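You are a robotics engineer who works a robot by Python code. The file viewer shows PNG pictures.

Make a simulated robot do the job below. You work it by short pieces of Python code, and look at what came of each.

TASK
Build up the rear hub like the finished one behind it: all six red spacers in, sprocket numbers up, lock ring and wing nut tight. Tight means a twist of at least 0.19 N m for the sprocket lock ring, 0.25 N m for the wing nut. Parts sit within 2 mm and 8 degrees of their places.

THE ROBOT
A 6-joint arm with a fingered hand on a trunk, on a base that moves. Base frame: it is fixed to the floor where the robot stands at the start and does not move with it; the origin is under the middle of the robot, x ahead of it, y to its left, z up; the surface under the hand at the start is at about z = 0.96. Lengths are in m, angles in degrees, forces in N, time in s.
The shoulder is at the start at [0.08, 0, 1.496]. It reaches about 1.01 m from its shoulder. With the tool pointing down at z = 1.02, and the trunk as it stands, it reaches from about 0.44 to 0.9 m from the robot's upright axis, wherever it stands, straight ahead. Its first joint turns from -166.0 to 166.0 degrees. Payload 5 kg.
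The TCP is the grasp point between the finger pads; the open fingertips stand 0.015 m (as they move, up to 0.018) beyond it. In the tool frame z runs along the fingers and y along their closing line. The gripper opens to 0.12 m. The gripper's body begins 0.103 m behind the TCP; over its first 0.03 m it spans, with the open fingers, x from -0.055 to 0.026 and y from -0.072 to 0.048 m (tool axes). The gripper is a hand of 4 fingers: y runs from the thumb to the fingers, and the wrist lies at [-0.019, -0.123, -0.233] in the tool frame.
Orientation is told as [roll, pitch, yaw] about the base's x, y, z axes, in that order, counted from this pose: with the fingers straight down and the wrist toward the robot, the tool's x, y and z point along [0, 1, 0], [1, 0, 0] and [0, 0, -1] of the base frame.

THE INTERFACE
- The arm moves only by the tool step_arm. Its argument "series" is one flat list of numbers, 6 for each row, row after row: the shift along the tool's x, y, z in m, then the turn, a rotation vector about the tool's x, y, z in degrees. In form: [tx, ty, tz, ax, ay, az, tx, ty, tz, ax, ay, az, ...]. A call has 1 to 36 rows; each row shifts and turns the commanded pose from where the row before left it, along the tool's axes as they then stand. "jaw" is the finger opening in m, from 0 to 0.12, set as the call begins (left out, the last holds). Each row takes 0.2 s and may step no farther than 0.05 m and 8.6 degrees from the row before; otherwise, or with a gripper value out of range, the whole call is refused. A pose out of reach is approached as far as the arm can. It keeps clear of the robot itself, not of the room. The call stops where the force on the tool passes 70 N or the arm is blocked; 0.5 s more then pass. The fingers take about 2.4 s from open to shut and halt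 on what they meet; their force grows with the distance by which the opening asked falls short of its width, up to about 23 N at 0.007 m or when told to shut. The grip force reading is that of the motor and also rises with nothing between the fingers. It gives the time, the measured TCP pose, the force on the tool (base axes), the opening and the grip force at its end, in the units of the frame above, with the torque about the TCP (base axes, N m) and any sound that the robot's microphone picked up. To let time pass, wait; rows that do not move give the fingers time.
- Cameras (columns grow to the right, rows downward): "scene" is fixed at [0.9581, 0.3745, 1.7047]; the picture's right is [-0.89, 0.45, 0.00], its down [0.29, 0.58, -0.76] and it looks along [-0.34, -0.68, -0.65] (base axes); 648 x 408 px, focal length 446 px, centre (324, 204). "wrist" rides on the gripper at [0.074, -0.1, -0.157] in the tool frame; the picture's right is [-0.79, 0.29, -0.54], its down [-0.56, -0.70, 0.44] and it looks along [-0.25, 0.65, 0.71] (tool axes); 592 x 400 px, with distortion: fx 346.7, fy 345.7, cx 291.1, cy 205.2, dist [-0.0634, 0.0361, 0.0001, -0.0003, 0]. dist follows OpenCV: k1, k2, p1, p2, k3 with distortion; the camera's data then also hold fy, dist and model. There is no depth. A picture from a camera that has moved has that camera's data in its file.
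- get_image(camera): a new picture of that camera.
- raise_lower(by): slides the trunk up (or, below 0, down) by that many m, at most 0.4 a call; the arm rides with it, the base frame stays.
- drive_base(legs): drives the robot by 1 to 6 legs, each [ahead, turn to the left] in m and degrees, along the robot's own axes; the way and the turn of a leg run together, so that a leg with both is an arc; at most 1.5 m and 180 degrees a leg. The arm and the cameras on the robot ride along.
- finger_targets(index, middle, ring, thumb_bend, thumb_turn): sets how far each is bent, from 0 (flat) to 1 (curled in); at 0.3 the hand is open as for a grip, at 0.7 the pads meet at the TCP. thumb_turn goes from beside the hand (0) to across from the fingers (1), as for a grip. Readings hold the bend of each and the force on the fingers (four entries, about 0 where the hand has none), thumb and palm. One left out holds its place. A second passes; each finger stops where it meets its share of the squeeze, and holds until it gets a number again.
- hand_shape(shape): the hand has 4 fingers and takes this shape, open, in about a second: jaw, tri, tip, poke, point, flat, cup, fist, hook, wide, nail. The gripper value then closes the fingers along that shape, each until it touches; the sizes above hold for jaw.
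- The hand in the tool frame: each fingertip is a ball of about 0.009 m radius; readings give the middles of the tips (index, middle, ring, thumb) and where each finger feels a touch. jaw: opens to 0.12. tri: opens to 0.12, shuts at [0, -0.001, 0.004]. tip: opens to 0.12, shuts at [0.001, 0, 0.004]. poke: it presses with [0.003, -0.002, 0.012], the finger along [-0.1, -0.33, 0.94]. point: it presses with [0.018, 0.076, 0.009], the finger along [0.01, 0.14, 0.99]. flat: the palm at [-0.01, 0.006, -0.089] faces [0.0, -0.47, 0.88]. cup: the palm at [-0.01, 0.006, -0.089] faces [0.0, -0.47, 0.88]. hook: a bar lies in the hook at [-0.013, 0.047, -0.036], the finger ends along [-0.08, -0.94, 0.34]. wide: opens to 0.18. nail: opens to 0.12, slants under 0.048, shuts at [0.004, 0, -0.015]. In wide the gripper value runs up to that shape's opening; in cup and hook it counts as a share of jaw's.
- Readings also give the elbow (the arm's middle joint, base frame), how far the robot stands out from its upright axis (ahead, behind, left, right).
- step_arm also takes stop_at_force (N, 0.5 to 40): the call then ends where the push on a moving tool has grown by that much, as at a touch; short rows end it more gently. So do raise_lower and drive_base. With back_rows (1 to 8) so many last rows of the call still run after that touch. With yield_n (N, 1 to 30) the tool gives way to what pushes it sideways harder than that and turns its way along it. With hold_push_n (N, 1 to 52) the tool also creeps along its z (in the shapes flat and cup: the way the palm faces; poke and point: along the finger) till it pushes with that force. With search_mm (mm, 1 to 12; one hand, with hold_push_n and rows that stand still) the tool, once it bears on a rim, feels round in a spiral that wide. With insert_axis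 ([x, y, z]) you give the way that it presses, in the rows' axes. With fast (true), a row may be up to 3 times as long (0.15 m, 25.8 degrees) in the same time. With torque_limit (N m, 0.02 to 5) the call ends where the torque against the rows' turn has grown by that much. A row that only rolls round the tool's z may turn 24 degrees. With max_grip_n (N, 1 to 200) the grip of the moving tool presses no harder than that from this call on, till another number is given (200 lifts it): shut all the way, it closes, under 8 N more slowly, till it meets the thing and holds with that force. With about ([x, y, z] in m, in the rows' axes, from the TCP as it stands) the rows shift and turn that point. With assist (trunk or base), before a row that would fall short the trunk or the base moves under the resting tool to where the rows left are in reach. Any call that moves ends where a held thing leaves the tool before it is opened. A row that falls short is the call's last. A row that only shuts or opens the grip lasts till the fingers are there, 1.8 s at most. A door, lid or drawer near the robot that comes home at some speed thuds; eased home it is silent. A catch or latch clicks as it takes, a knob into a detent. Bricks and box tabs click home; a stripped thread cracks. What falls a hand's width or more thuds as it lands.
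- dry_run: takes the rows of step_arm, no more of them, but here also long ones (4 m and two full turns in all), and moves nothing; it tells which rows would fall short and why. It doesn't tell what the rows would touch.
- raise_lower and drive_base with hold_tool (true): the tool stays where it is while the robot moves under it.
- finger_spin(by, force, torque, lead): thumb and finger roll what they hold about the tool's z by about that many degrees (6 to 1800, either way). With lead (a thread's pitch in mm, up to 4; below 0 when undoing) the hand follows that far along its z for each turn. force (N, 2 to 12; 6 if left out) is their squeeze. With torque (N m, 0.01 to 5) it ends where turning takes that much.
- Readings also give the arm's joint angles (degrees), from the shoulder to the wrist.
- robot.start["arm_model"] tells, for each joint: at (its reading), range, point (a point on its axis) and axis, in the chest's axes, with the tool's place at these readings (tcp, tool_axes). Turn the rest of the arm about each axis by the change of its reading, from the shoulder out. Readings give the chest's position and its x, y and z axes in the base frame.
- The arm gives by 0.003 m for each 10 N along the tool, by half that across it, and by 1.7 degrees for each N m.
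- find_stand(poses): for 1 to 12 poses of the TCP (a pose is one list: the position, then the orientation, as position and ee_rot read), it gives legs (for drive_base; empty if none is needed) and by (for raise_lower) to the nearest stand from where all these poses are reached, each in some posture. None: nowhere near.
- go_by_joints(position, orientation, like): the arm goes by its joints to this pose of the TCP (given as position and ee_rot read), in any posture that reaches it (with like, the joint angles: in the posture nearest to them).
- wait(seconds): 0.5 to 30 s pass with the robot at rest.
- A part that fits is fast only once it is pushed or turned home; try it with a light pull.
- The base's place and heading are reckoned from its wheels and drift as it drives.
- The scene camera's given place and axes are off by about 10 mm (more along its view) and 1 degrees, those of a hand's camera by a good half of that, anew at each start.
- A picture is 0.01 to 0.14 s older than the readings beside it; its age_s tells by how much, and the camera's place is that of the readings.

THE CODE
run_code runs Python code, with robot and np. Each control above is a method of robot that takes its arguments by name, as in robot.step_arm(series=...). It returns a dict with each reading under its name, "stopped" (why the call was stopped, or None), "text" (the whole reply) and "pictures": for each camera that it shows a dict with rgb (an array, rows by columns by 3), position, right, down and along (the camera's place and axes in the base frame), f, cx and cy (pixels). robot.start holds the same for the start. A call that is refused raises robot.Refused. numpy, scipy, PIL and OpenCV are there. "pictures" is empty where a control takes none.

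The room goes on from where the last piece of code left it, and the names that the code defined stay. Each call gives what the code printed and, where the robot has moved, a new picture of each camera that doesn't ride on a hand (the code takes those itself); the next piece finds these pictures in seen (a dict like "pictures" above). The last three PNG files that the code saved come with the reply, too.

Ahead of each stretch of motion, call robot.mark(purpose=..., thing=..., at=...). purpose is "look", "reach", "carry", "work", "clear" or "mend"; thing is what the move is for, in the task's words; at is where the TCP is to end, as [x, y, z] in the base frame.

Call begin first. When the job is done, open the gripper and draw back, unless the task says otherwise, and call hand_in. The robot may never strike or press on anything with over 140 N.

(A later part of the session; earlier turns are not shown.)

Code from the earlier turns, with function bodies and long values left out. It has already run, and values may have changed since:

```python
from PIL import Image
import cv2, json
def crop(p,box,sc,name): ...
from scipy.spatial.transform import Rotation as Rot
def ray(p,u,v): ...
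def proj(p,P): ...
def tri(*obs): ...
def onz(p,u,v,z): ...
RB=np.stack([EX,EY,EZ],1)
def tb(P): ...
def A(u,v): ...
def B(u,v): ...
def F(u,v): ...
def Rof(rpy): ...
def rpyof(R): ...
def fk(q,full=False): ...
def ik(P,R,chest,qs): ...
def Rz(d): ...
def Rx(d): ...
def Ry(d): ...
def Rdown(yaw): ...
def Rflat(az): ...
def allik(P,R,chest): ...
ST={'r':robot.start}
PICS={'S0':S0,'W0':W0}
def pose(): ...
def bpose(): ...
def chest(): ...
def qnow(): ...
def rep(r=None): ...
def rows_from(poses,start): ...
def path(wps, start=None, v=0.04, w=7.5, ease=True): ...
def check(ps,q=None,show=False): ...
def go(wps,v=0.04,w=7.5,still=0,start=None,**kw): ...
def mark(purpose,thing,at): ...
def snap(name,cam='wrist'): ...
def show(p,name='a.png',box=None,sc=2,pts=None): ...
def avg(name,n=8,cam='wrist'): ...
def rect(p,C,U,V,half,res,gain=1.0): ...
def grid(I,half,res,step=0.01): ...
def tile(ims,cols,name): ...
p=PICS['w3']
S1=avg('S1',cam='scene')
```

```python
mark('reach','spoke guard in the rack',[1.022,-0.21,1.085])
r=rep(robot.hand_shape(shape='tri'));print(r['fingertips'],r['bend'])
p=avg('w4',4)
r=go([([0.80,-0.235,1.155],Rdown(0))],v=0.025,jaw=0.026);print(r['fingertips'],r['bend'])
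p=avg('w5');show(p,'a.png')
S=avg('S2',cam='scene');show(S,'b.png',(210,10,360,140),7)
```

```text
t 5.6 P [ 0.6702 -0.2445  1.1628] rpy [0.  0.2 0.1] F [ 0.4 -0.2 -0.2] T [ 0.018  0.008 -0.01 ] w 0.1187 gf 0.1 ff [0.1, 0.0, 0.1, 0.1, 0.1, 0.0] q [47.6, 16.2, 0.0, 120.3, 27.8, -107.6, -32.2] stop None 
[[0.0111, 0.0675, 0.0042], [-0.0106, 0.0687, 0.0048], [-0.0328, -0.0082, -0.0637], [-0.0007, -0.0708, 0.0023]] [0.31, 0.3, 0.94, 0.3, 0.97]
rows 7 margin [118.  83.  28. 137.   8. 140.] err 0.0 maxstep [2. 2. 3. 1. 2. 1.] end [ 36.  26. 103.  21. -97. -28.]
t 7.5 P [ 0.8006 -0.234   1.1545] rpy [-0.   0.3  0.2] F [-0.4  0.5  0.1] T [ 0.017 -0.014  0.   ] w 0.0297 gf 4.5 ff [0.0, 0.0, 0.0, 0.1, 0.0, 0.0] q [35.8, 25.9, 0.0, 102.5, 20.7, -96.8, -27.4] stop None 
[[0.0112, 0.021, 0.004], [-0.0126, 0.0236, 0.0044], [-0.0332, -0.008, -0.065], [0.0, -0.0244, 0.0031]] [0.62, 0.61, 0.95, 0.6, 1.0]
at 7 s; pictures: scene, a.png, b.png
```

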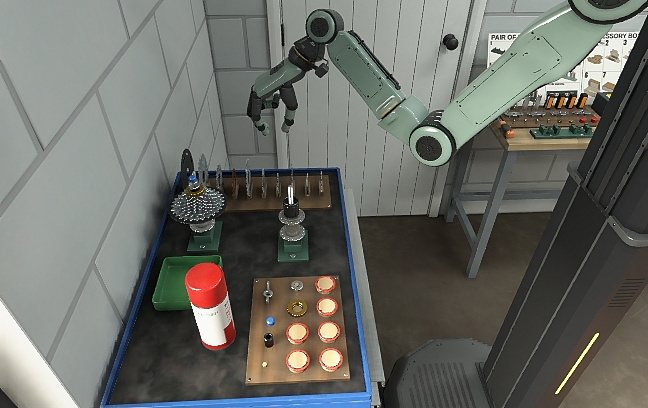

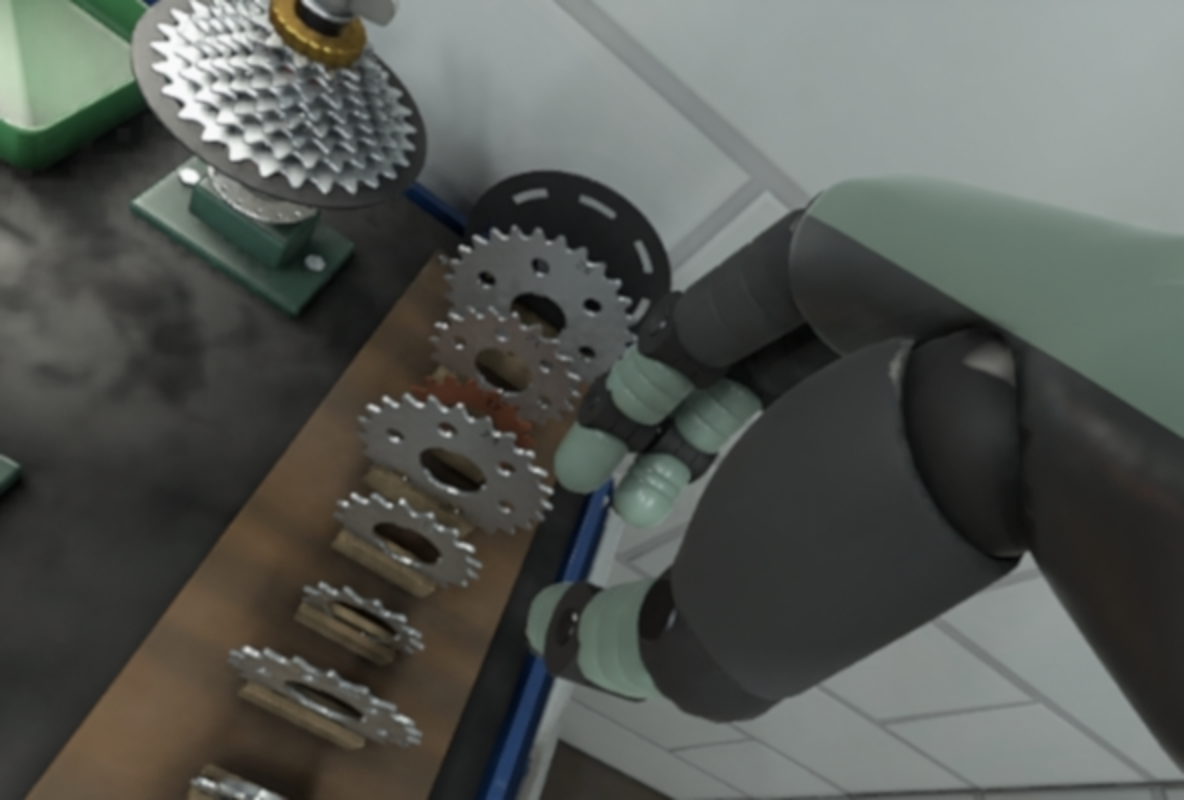

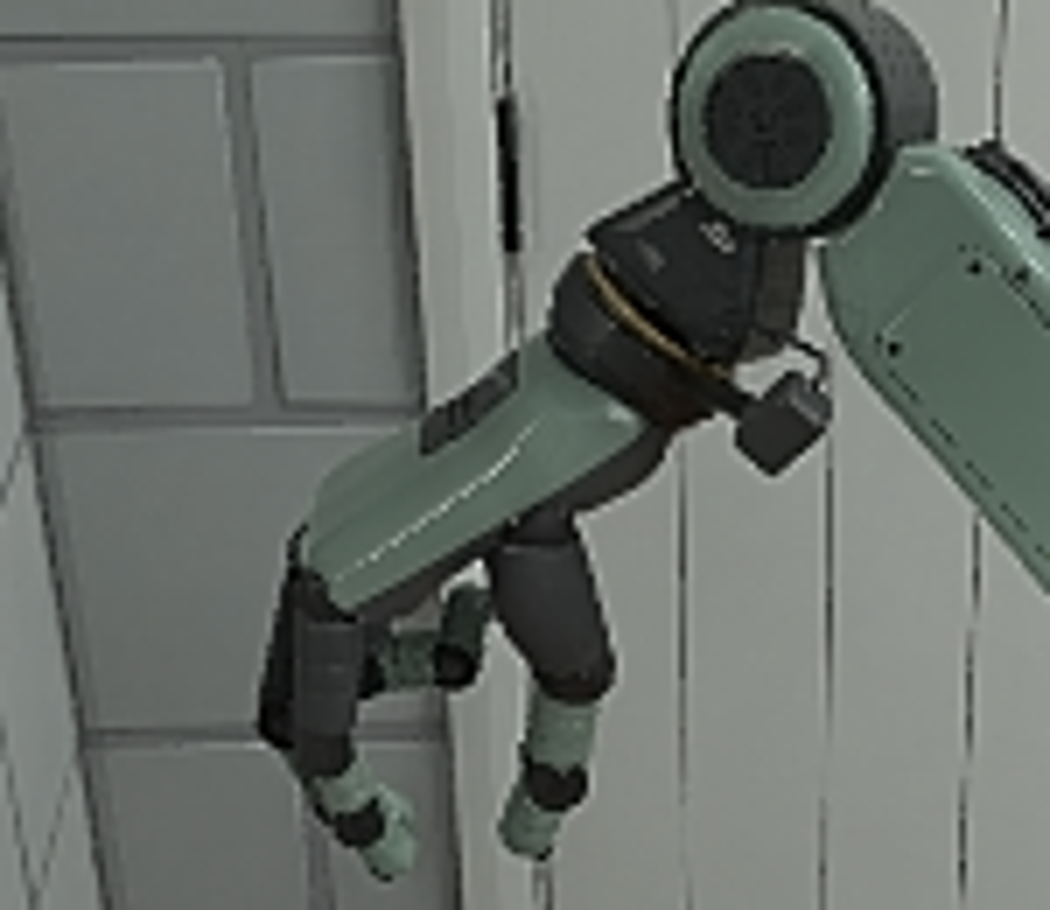

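```python
p=PICS['w5']
tile([rect(p,[0.693+0.0372*i,-0.212,z],[0,-1,0],[0,0,1],0.04,0.00016,2.0) for i,z in ((4,1.015),(5,1.025),(7,1.02),(8,1.03))],2,'a.png')
show(p,'b.png',(160,100,330,300),6)
show(p,'c.png',(55,0,225,120),7)
```

```text
at 7 s; pictures: a.png, b.png, c.png
```

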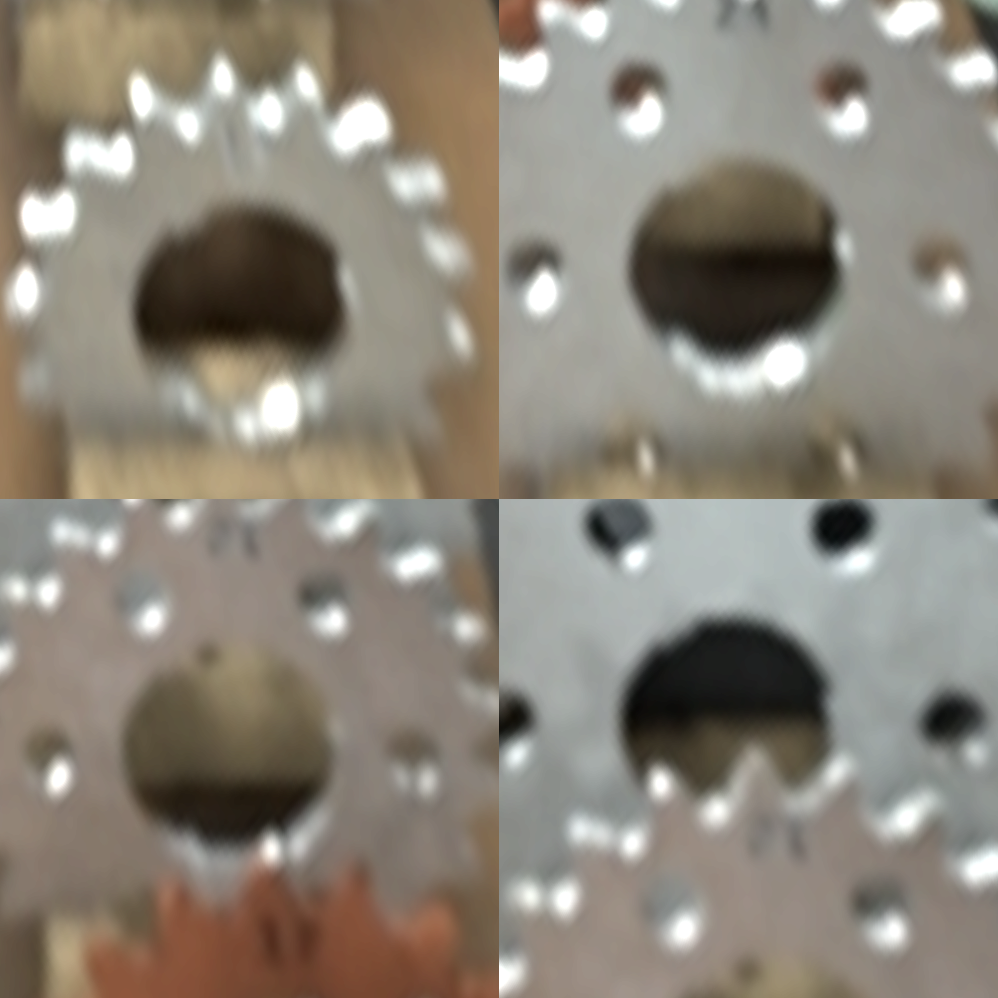

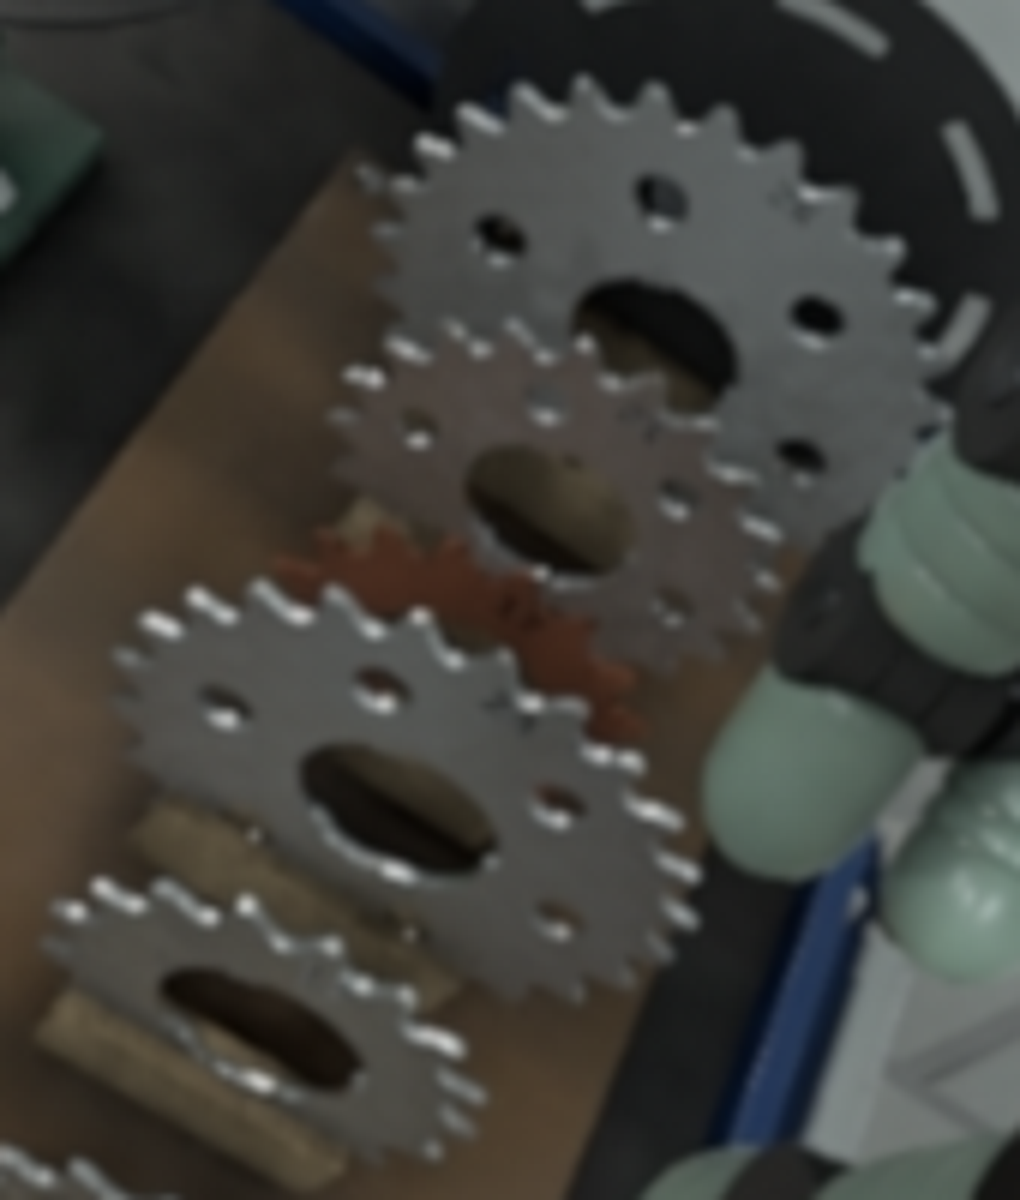

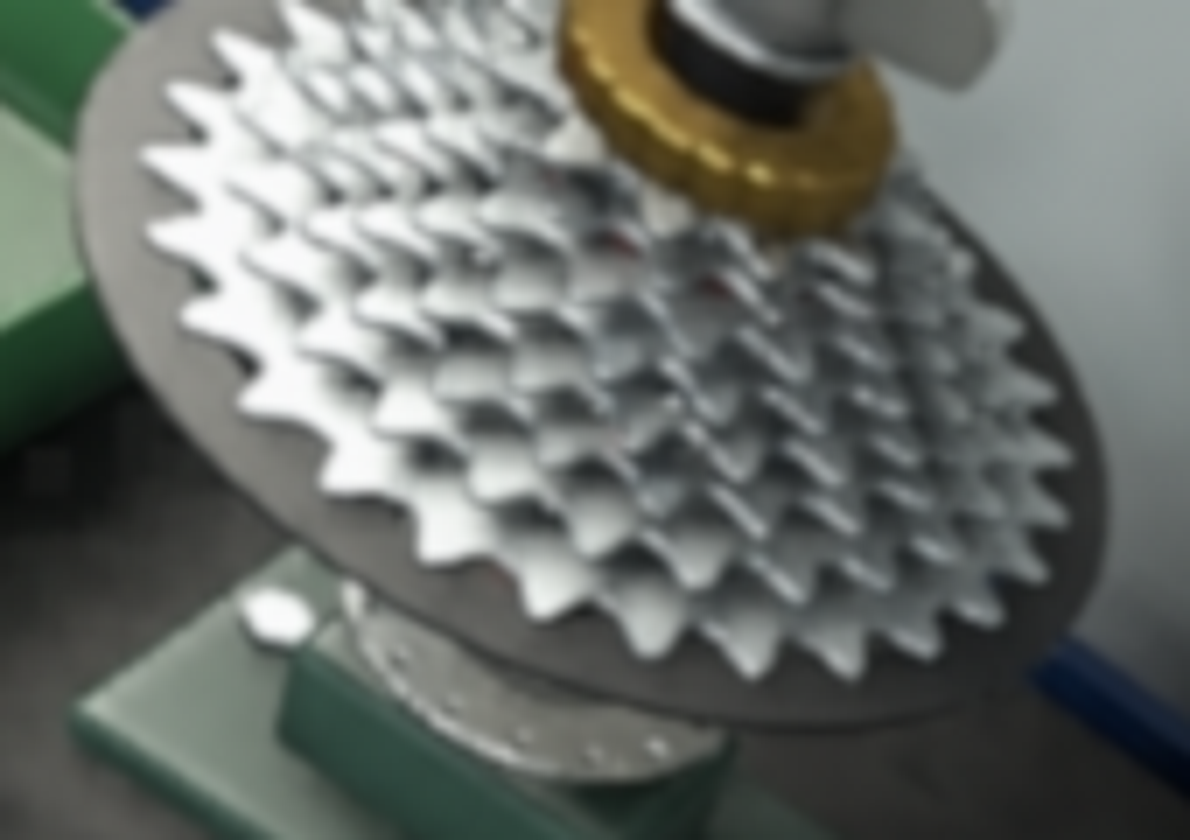

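```python
def tipcirc(p,c,r=0.009):
    P,R=p['tool'];C=P+R@np.array(c);d=C-p['position'];d/=np.linalg.norm(d);u=np.cross(d,[0,0,1]);u/=np.linalg.norm(u);v=np.cross(d,u)
    return [C+r*(np.cos(t)*u+np.sin(t)*v) for t in np.linspace(0,2*np.pi,40)]+[C]
for n,f,box in (('w5','a.png',(250,190,350,350)),('w3','b.png',(220,150,390,400))):
    p=PICS[n];show(p,f,box,7 if n=='w5' else 5,pts=sum([tipcirc(p,c) for c in p['tips']],[]))
for n in ('W0','w1','w2','w3','w4','w5'):
    p=PICS[n];P,R=p['tool'];print(n,R.T@(p['position']-P),R.T@p['right'],R.T@p['along'])
print(robot.get_image(camera='wrist')['pictures']['wrist']['position'],ST['r']['position'])
```

```text
W0 [ 0.0761 -0.1027 -0.1574] [-0.7894  0.2881 -0.5421] [-0.2518  0.6533  0.7139]
w1 [ 0.0754 -0.1031 -0.1582] [-0.7899  0.2886 -0.5412] [-0.2513  0.6525  0.7148]
w2 [ 0.0737 -0.1011 -0.1575] [-0.79    0.2889 -0.5407] [-0.2517  0.6514  0.7157]
w3 [ 0.074  -0.1021 -0.1571] [-0.7894  0.2861 -0.543 ] [-0.2527  0.6549  0.7122]
w4 [ 0.0736 -0.1012 -0.1568] [-0.7895  0.2878 -0.5419] [-0.2513  0.654   0.7135]
w5 [ 0.0738 -0.1025 -0.1575] [-0.7918  0.2868 -0.5392] [-0.2506  0.6526  0.715 ]
[ 0.5752 -0.4278  1.3125] [0.639, -0.536, 1.1545]
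at 7 s; pictures: a.png, b.png
```

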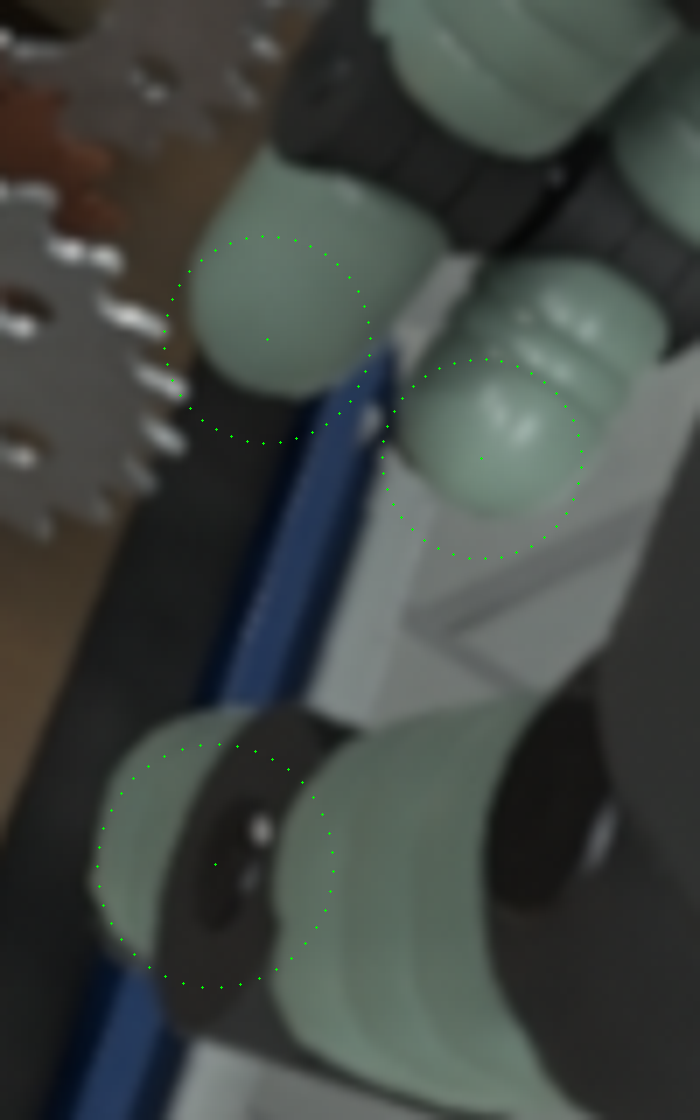

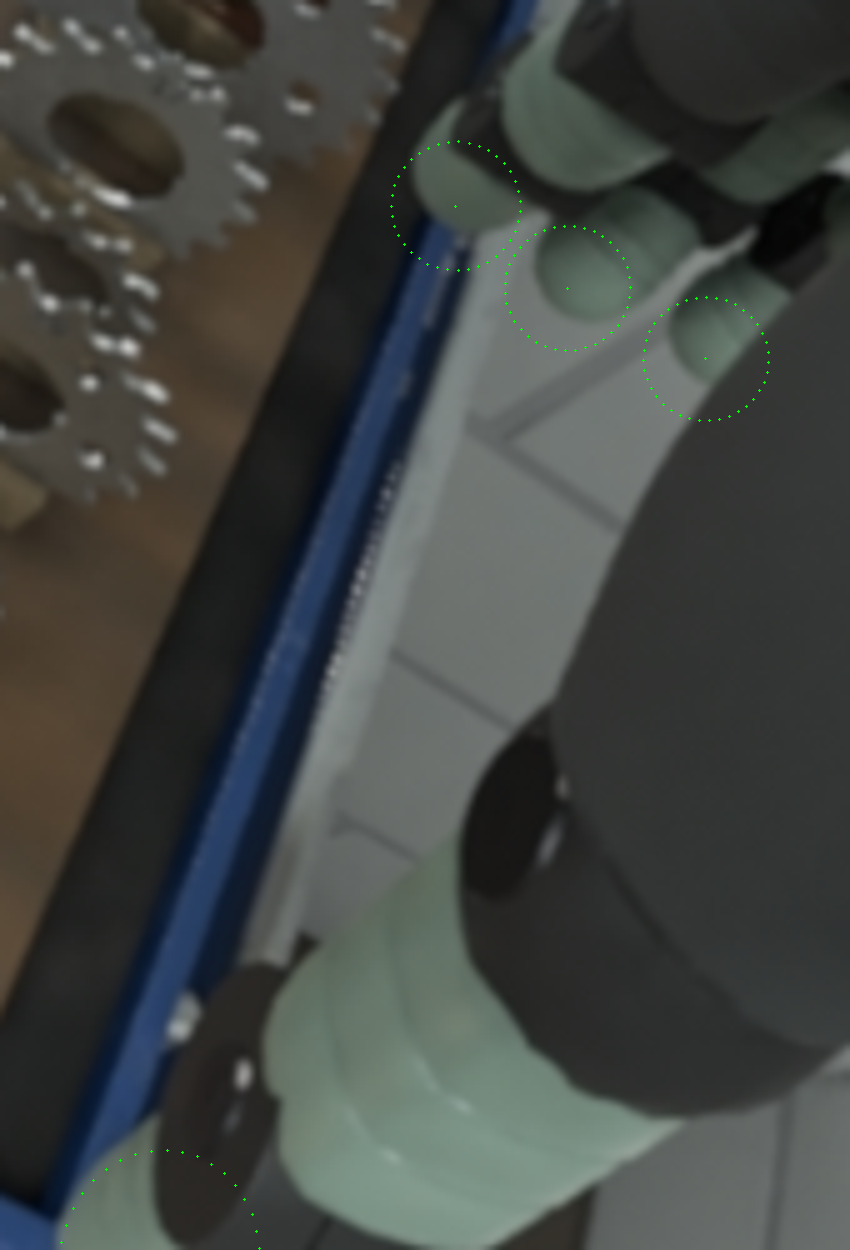

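```python
def px(x,y,sc=2,box=(0,0)): return (box[0]+(x+.5)/sc-.5,box[1]+(y+.5)/sc-.5)
w3,w5=PICS['w3'],PICS['w5']
for n in('w3','w4'): print(PICS[n]['position'],PICS[n]['along'],PICS[n]['tool'][0])
for n,a,b in [('slotA',px(612,155,7,(200,30)),px(531,196)),('slotB',px(806,182,7,(200,30)),px(598,206)),('slotC',px(934,335,7,(200,30)),px(644,257)),
  ('28a',px(489,390,7,(200,30)),px(502,236,6,(160,100))),('28b',px(646,342,7,(200,30)),px(662,200,6,(160,100))),('28c',px(792,461,7,(200,30)),px(816,317,6,(160,100))),('28d',px(768,616,7,(200,30)),px(800,457,6,(160,100))),
  ('24a',px(266,755,7,(200,30)),px(226,708,6,(160,100))),('24b',px(423,716,7,(200,30)),px(381,690,6,(160,100))),('24c',px(577,838,7,(200,30)),px(557,805,6,(160,100))),('24d',px(561,975,7,(200,30)),px(557,922,6,(160,100))),
  ('refL',px(299,87),px(189,177)),('refR',px(398,161),px(315,263))]:
    print(n,*tri((w3,*a),(w5,*b)))
tile([grid(rect(PICS[n],[1.028,-0.212,1.05],[0,-1,0],[0,0,1],0.08,0.00025,1.7),0.08,0.00025) for n in ('w3','w5')],2,'a.png')
show(PICS['S1'],'b.png',(170,140,340,215),8)
```

```text
[ 0.5683 -0.1708  1.3203] [ 0.6533 -0.2504 -0.7145] [ 0.67   -0.2444  1.1628]
[ 0.5694 -0.1712  1.32  ] [ 0.6519 -0.2502 -0.7158] [ 0.6702 -0.2445  1.1628]
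slotA [ 1.0277 -0.1657  1.0714] [np.float64(0.3), np.float64(0.3)]
slotB [ 1.0301 -0.1985  1.0923] [np.float64(0.0), np.float64(0.0)]
slotC [ 1.0278 -0.2371  1.0863] [np.float64(0.1), np.float64(0.1)]
28a [ 0.99   -0.1728  1.0354] [np.float64(0.1), np.float64(0.1)]
28b [ 0.9896 -0.1913  1.0664] [np.float64(0.0), np.float64(0.0)]
28c [ 0.99   -0.2271  1.0661] [np.float64(0.4), np.float64(0.4)]
28d [ 0.991  -0.2449  1.0339] [np.float64(0.3), np.float64(0.3)]
24a [ 0.8749 -0.1779  1.0278] [np.float64(0.1), np.float64(0.1)]
24b [ 0.8744 -0.194   1.0562] [np.float64(0.4), np.float64(0.4)]
24c [ 0.8768 -0.2267  1.0529] [np.float64(0.5), np.float64(0.5)]
24d [ 0.8754 -0.2416  1.0266] [np.float64(0.1), np.float64(0.1)]
refL [ 0.9714 -0.0088  0.9811] [np.float64(0.6), np.float64(0.6)]
refR [ 0.9735 -0.0886  0.9794] [np.float64(0.6), np.float64(0.6)]
at 7 s; pictures: a.png, b.png
```

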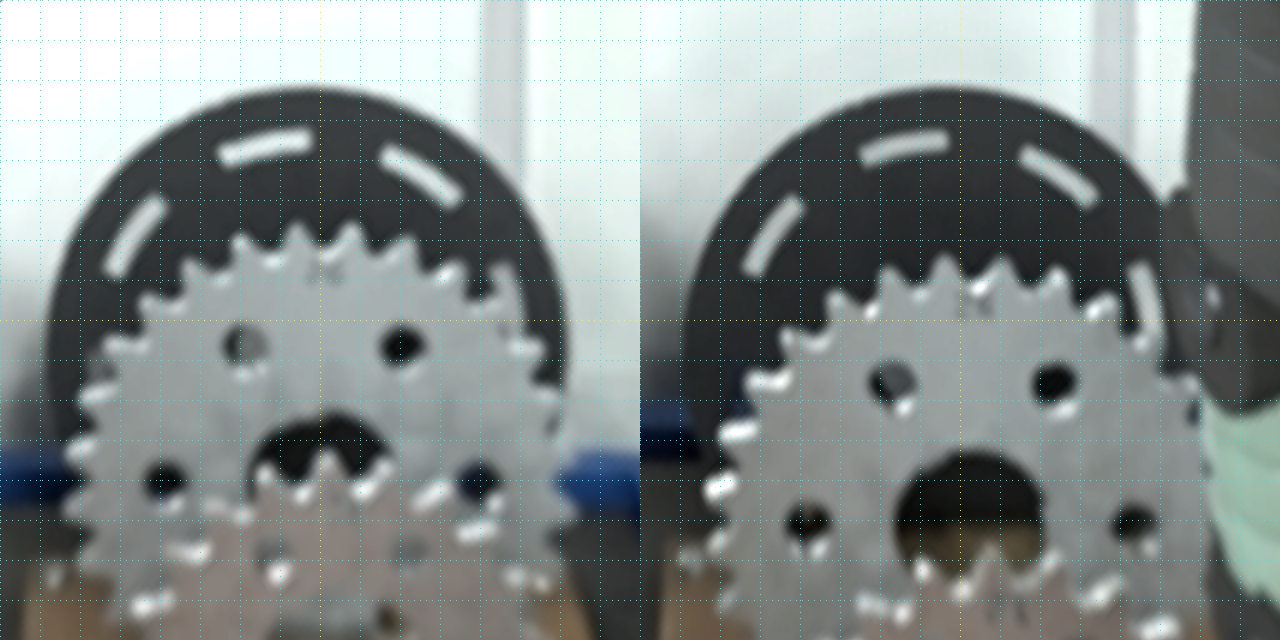

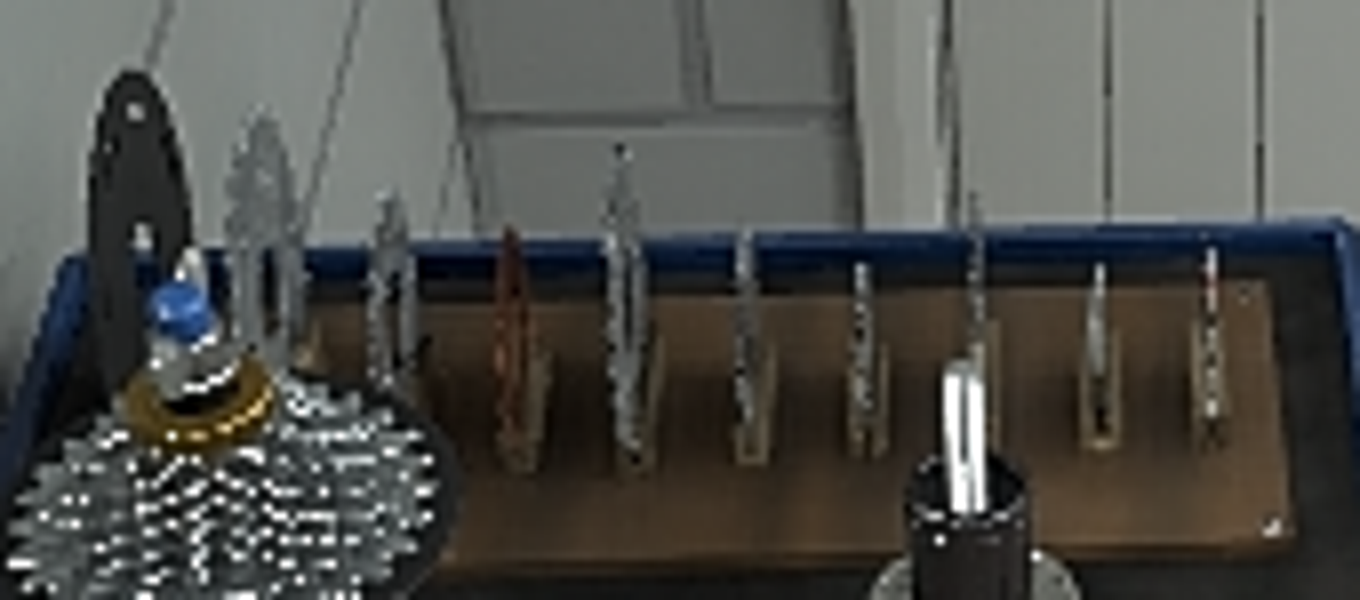

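```python
X,e=tri((w3,*px(760,98)),(w5,*px(768,178)));print('wall',X,e)
if X[0]>1.092:
    r=go([([0.93,-0.217,1.15],Rdown(0)),([1.022,-0.209,1.135],Rdown(0))],v=0.035,jaw=0.018);print(r['fingertips'],r['bend'])
    p=avg('w6');show(p,'a.png')
    S=avg('S3',cam='scene');show(S,'b.png',(140,60,290,200),7)
```

```text
wall [ 1.1067 -0.2734  1.1323] [np.float64(2.5), np.float64(2.5)]
rows 8 margin [130.  72.  48. 144.  20. 145.] err 0.0 maxstep [ 2.  5. 11.  1.  6.  1.] end [ 23.  52.  50.  15. -68. -25.]
t 10.1 P [ 1.0228 -0.2118  1.1397] rpy [ 0.1 -0.4 -0.1] F [0.8 0.  0.7] T [ 0.023  0.021 -0.04 ] w 0.0182 gf 0.0 ff [0.0, 0.0, 0.0, 0.0, 0.0, 0.1] q [23.4, 52.1, 0.0, 50.2, 15.1, -68.1, -24.6] stop None 
[[0.0122, 0.0182, 0.0049], [-0.0111, 0.0188, 0.0049], [-0.0332, -0.008, -0.065], [-0.0008, -0.019, 0.0036]] [0.64, 0.64, 0.95, 0.64, 1.0]
at 10 s; pictures: scene, a.png, b.png
```

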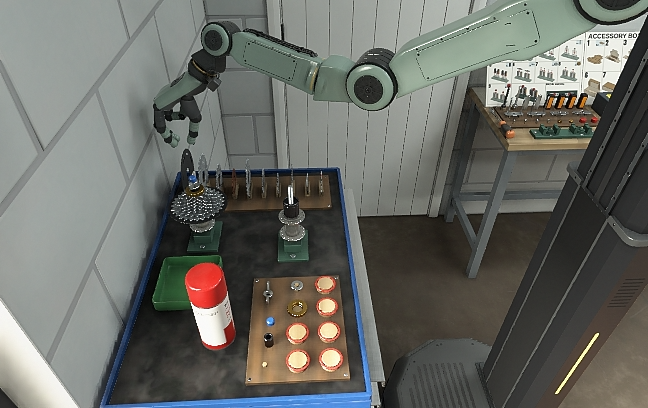

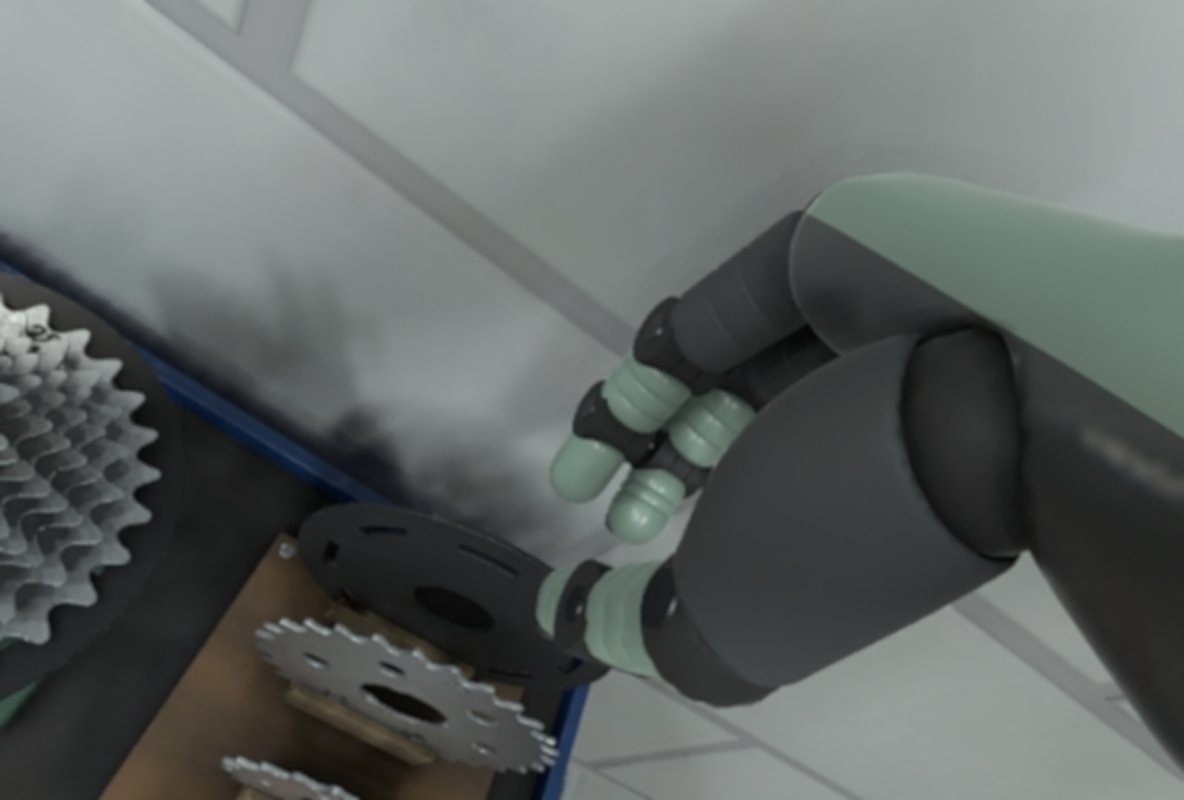

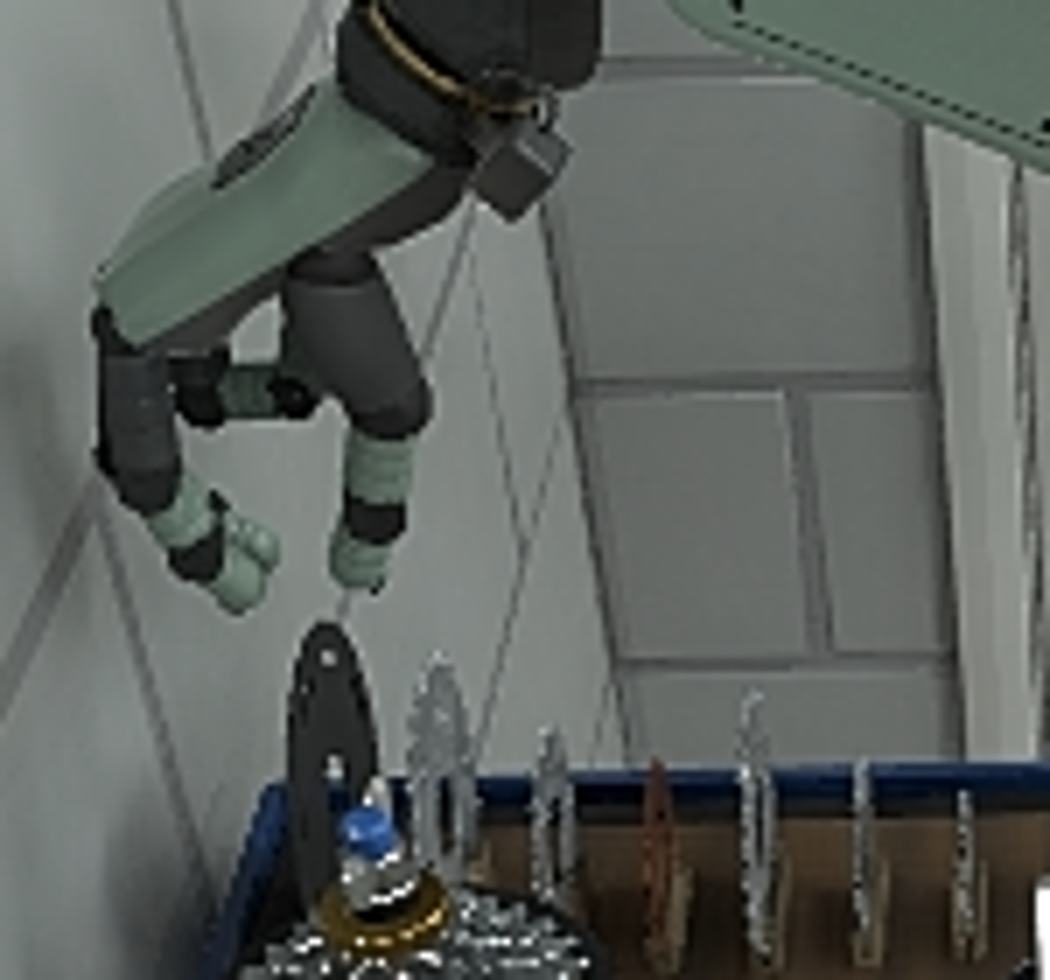

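```python
def camR(p): return np.stack([p['right'],p['down'],p['along']],1)
offs=[];Rs=[]
for n in ('w2','w3','w4','w5'):
    p=PICS[n];P,R=p['tool'];offs.append(R.T@(p['position']-P));Rs.append(R.T@camR(p))
CT=np.mean(offs,0);CR=Rot.from_matrix(Rs).mean().as_matrix()
def tool_from_cam(p):
    R=Rot.from_matrix(camR(p)).as_matrix()@CR.T;return p['position']-R@CT,R
w6=PICS['w6'];P,R=tool_from_cam(w6);print('cam->tool',P,rpyof(R))
def fkb(q=None):
    cp,cR=chest();p,r=fk(qnow() if q is None else q);return cp+cR@p,cR@r
P,R=fkb();print('fk',P,rpyof(R));print(ST['r']['chest position'],ST['r']['chest axes'])
for n,a,b in [('slotA',px(531,196),px(384,530)),('slotB',px(598,206),px(488,560)),('28a',px(502,236,6,(160,100)),px(314,661)),('28b',px(662,200,6,(160,100)),px(392,668)),('28c',px(816,317,6,(160,100)),px(481,712)),('28d',px(800,457,6,(160,100)),px(483,749))]:
    print(n,*tri((w5,*a),(w6,*b)))
show(w6,'a.png',(130,230,330,400),6)
```

```text
cam->tool [ 1.0243 -0.211   1.1393] [ 0.0631 -0.2436  0.0522]
fk [ 1.0228 -0.2108  1.1391] [ 0.1527 -0.2558 -0.0137]
[0.1895, -0.0392, 1.5566] [[0.9161, -0.4008, 0.0], [0.4008, 0.9161, 0.0001], [0.0, -0.0001, 1.0]]
slotA [ 1.0305 -0.166   1.0694] [np.float64(0.0), np.float64(0.0)]
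slotB [ 1.0293 -0.1982  1.0927] [np.float64(0.2), np.float64(0.2)]
28a [ 0.9911 -0.1725  1.0343] [np.float64(0.3), np.float64(0.3)]
28b [ 0.9926 -0.1917  1.0638] [np.float64(0.0), np.float64(0.0)]
28c [ 0.9944 -0.2275  1.062 ] [np.float64(0.3), np.float64(0.3)]
28d [ 0.9916 -0.2448  1.033 ] [np.float64(0.2), np.float64(0.2)]
at 10 s; pictures: a.png
```

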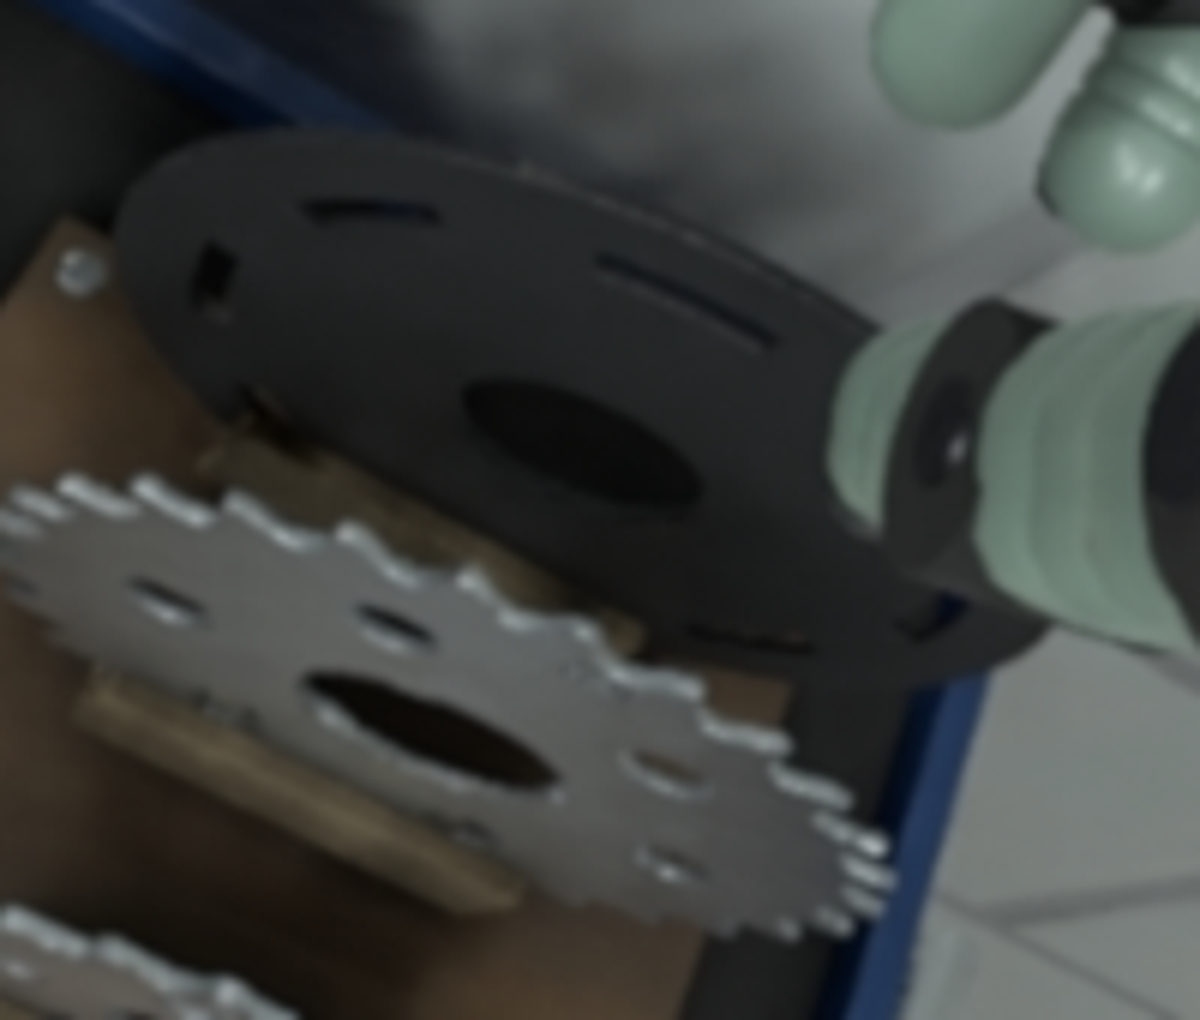

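```python
r=go([([1.025,-0.209,1.093],Rdown(0))],v=0.015,stop_at_force=6)
p=avg('w7',4);show(p,'a.png')
if not r['stopped']:
    r=rep(robot.step_arm(series=[0.]*18,jaw=0.0));print(r['fingertips'],r['text'])
    p=avg('w8',4);show(p,'b.png')
```

```text
rows 5 margin [141.  72.  40. 148.  48. 145.] err 0.0 maxstep [0. 0. 2. 0. 2. 1.] end [ 23.  52.  42.  16. -61. -27.]
t 13.0 P [ 1.0257 -0.2067  1.0915] rpy [ 0.1 -0.4 -0.1] F [-0.3 -1.1 -0.3] T [-0.041 -0.007 -0.01 ] w 0.0182 gf 0.0 ff [0.0, 0.0, 0.0, 0.0, 0.0, 0.0] q [23.0, 51.5, 0.0, 43.4, 15.8, -60.9, -26.4] stop None 
t 14.7 P [ 1.0246 -0.2071  1.092 ] rpy [0.1 0.1 0. ] F [ 2.1 -0.8 -0.6] T [-0.044 -0.074 -0.02 ] w 0.0002 gf 23.3 ff [10.5, 11.3, 0.1, 0.0, 18.9, 0.0] q [23.0, 51.9, 0.0, 42.9, 15.7, -61.0, -26.4] stop None 
[[0.013, 0.0077, 0.0041], [-0.0099, 0.0081, 0.004], [-0.0328, -0.0081, -0.0703], [0.0002, -0.007, 0.003]] clock: 14.7
position: [0.8549, -0.6015, 1.092]
ee_rot: [0.1, 0.1, -23.7]
ft_force: [1.6, -1.6, -0.6]
mean force: [1.33, -0.46, 0.14]
ft_torque: [-0.07, -0.05, -0.02]
width: 0.0002
gripper_force: 23.3
shape: tri
bend: [0.7, 0.7, 0.98, 0.71, 1.0]
finger forces: [10.5, 11.3, 0.1, 0.0, 18.9, 0.0]
fingertips: [[0.013, 0.0077, 0.0041], [-0.0099, 0.0081, 0.004], [-0.0328, -0.0081, -0.0703], [0.0002, -0.007, 0.003]]
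touch: [[0.0115, 0.0024, 0.005], [-0.0101, 0.002, 0.0043], -, [-0.0001, 0.0001, 0.0023]]
joint angles: [23.0, 51.9, 0.0, 42.9, 15.7, -61.0, -26.4]
elbow: [0.4967, -0.3233, 1.3341]
joints allow a turn about the tool's z of: [70.0, -20.0]
trunk travel left (down, up): [-0.835, 0.005]
robot x, y, heading: [0.1881, -0.0406, -23.7]
stands out: [0.894, 0.296, 0.338, 0.338]
chest position: [0.1896, -0.0409, 1.5567]
chest axes: [[0.9161, -0.4008, -0.0006], [0.4008, 0.9161, 0.0002], [0.0005, -0.0004, 1.0]]
at 15 s; pictures: scene, a.png, b.png
```

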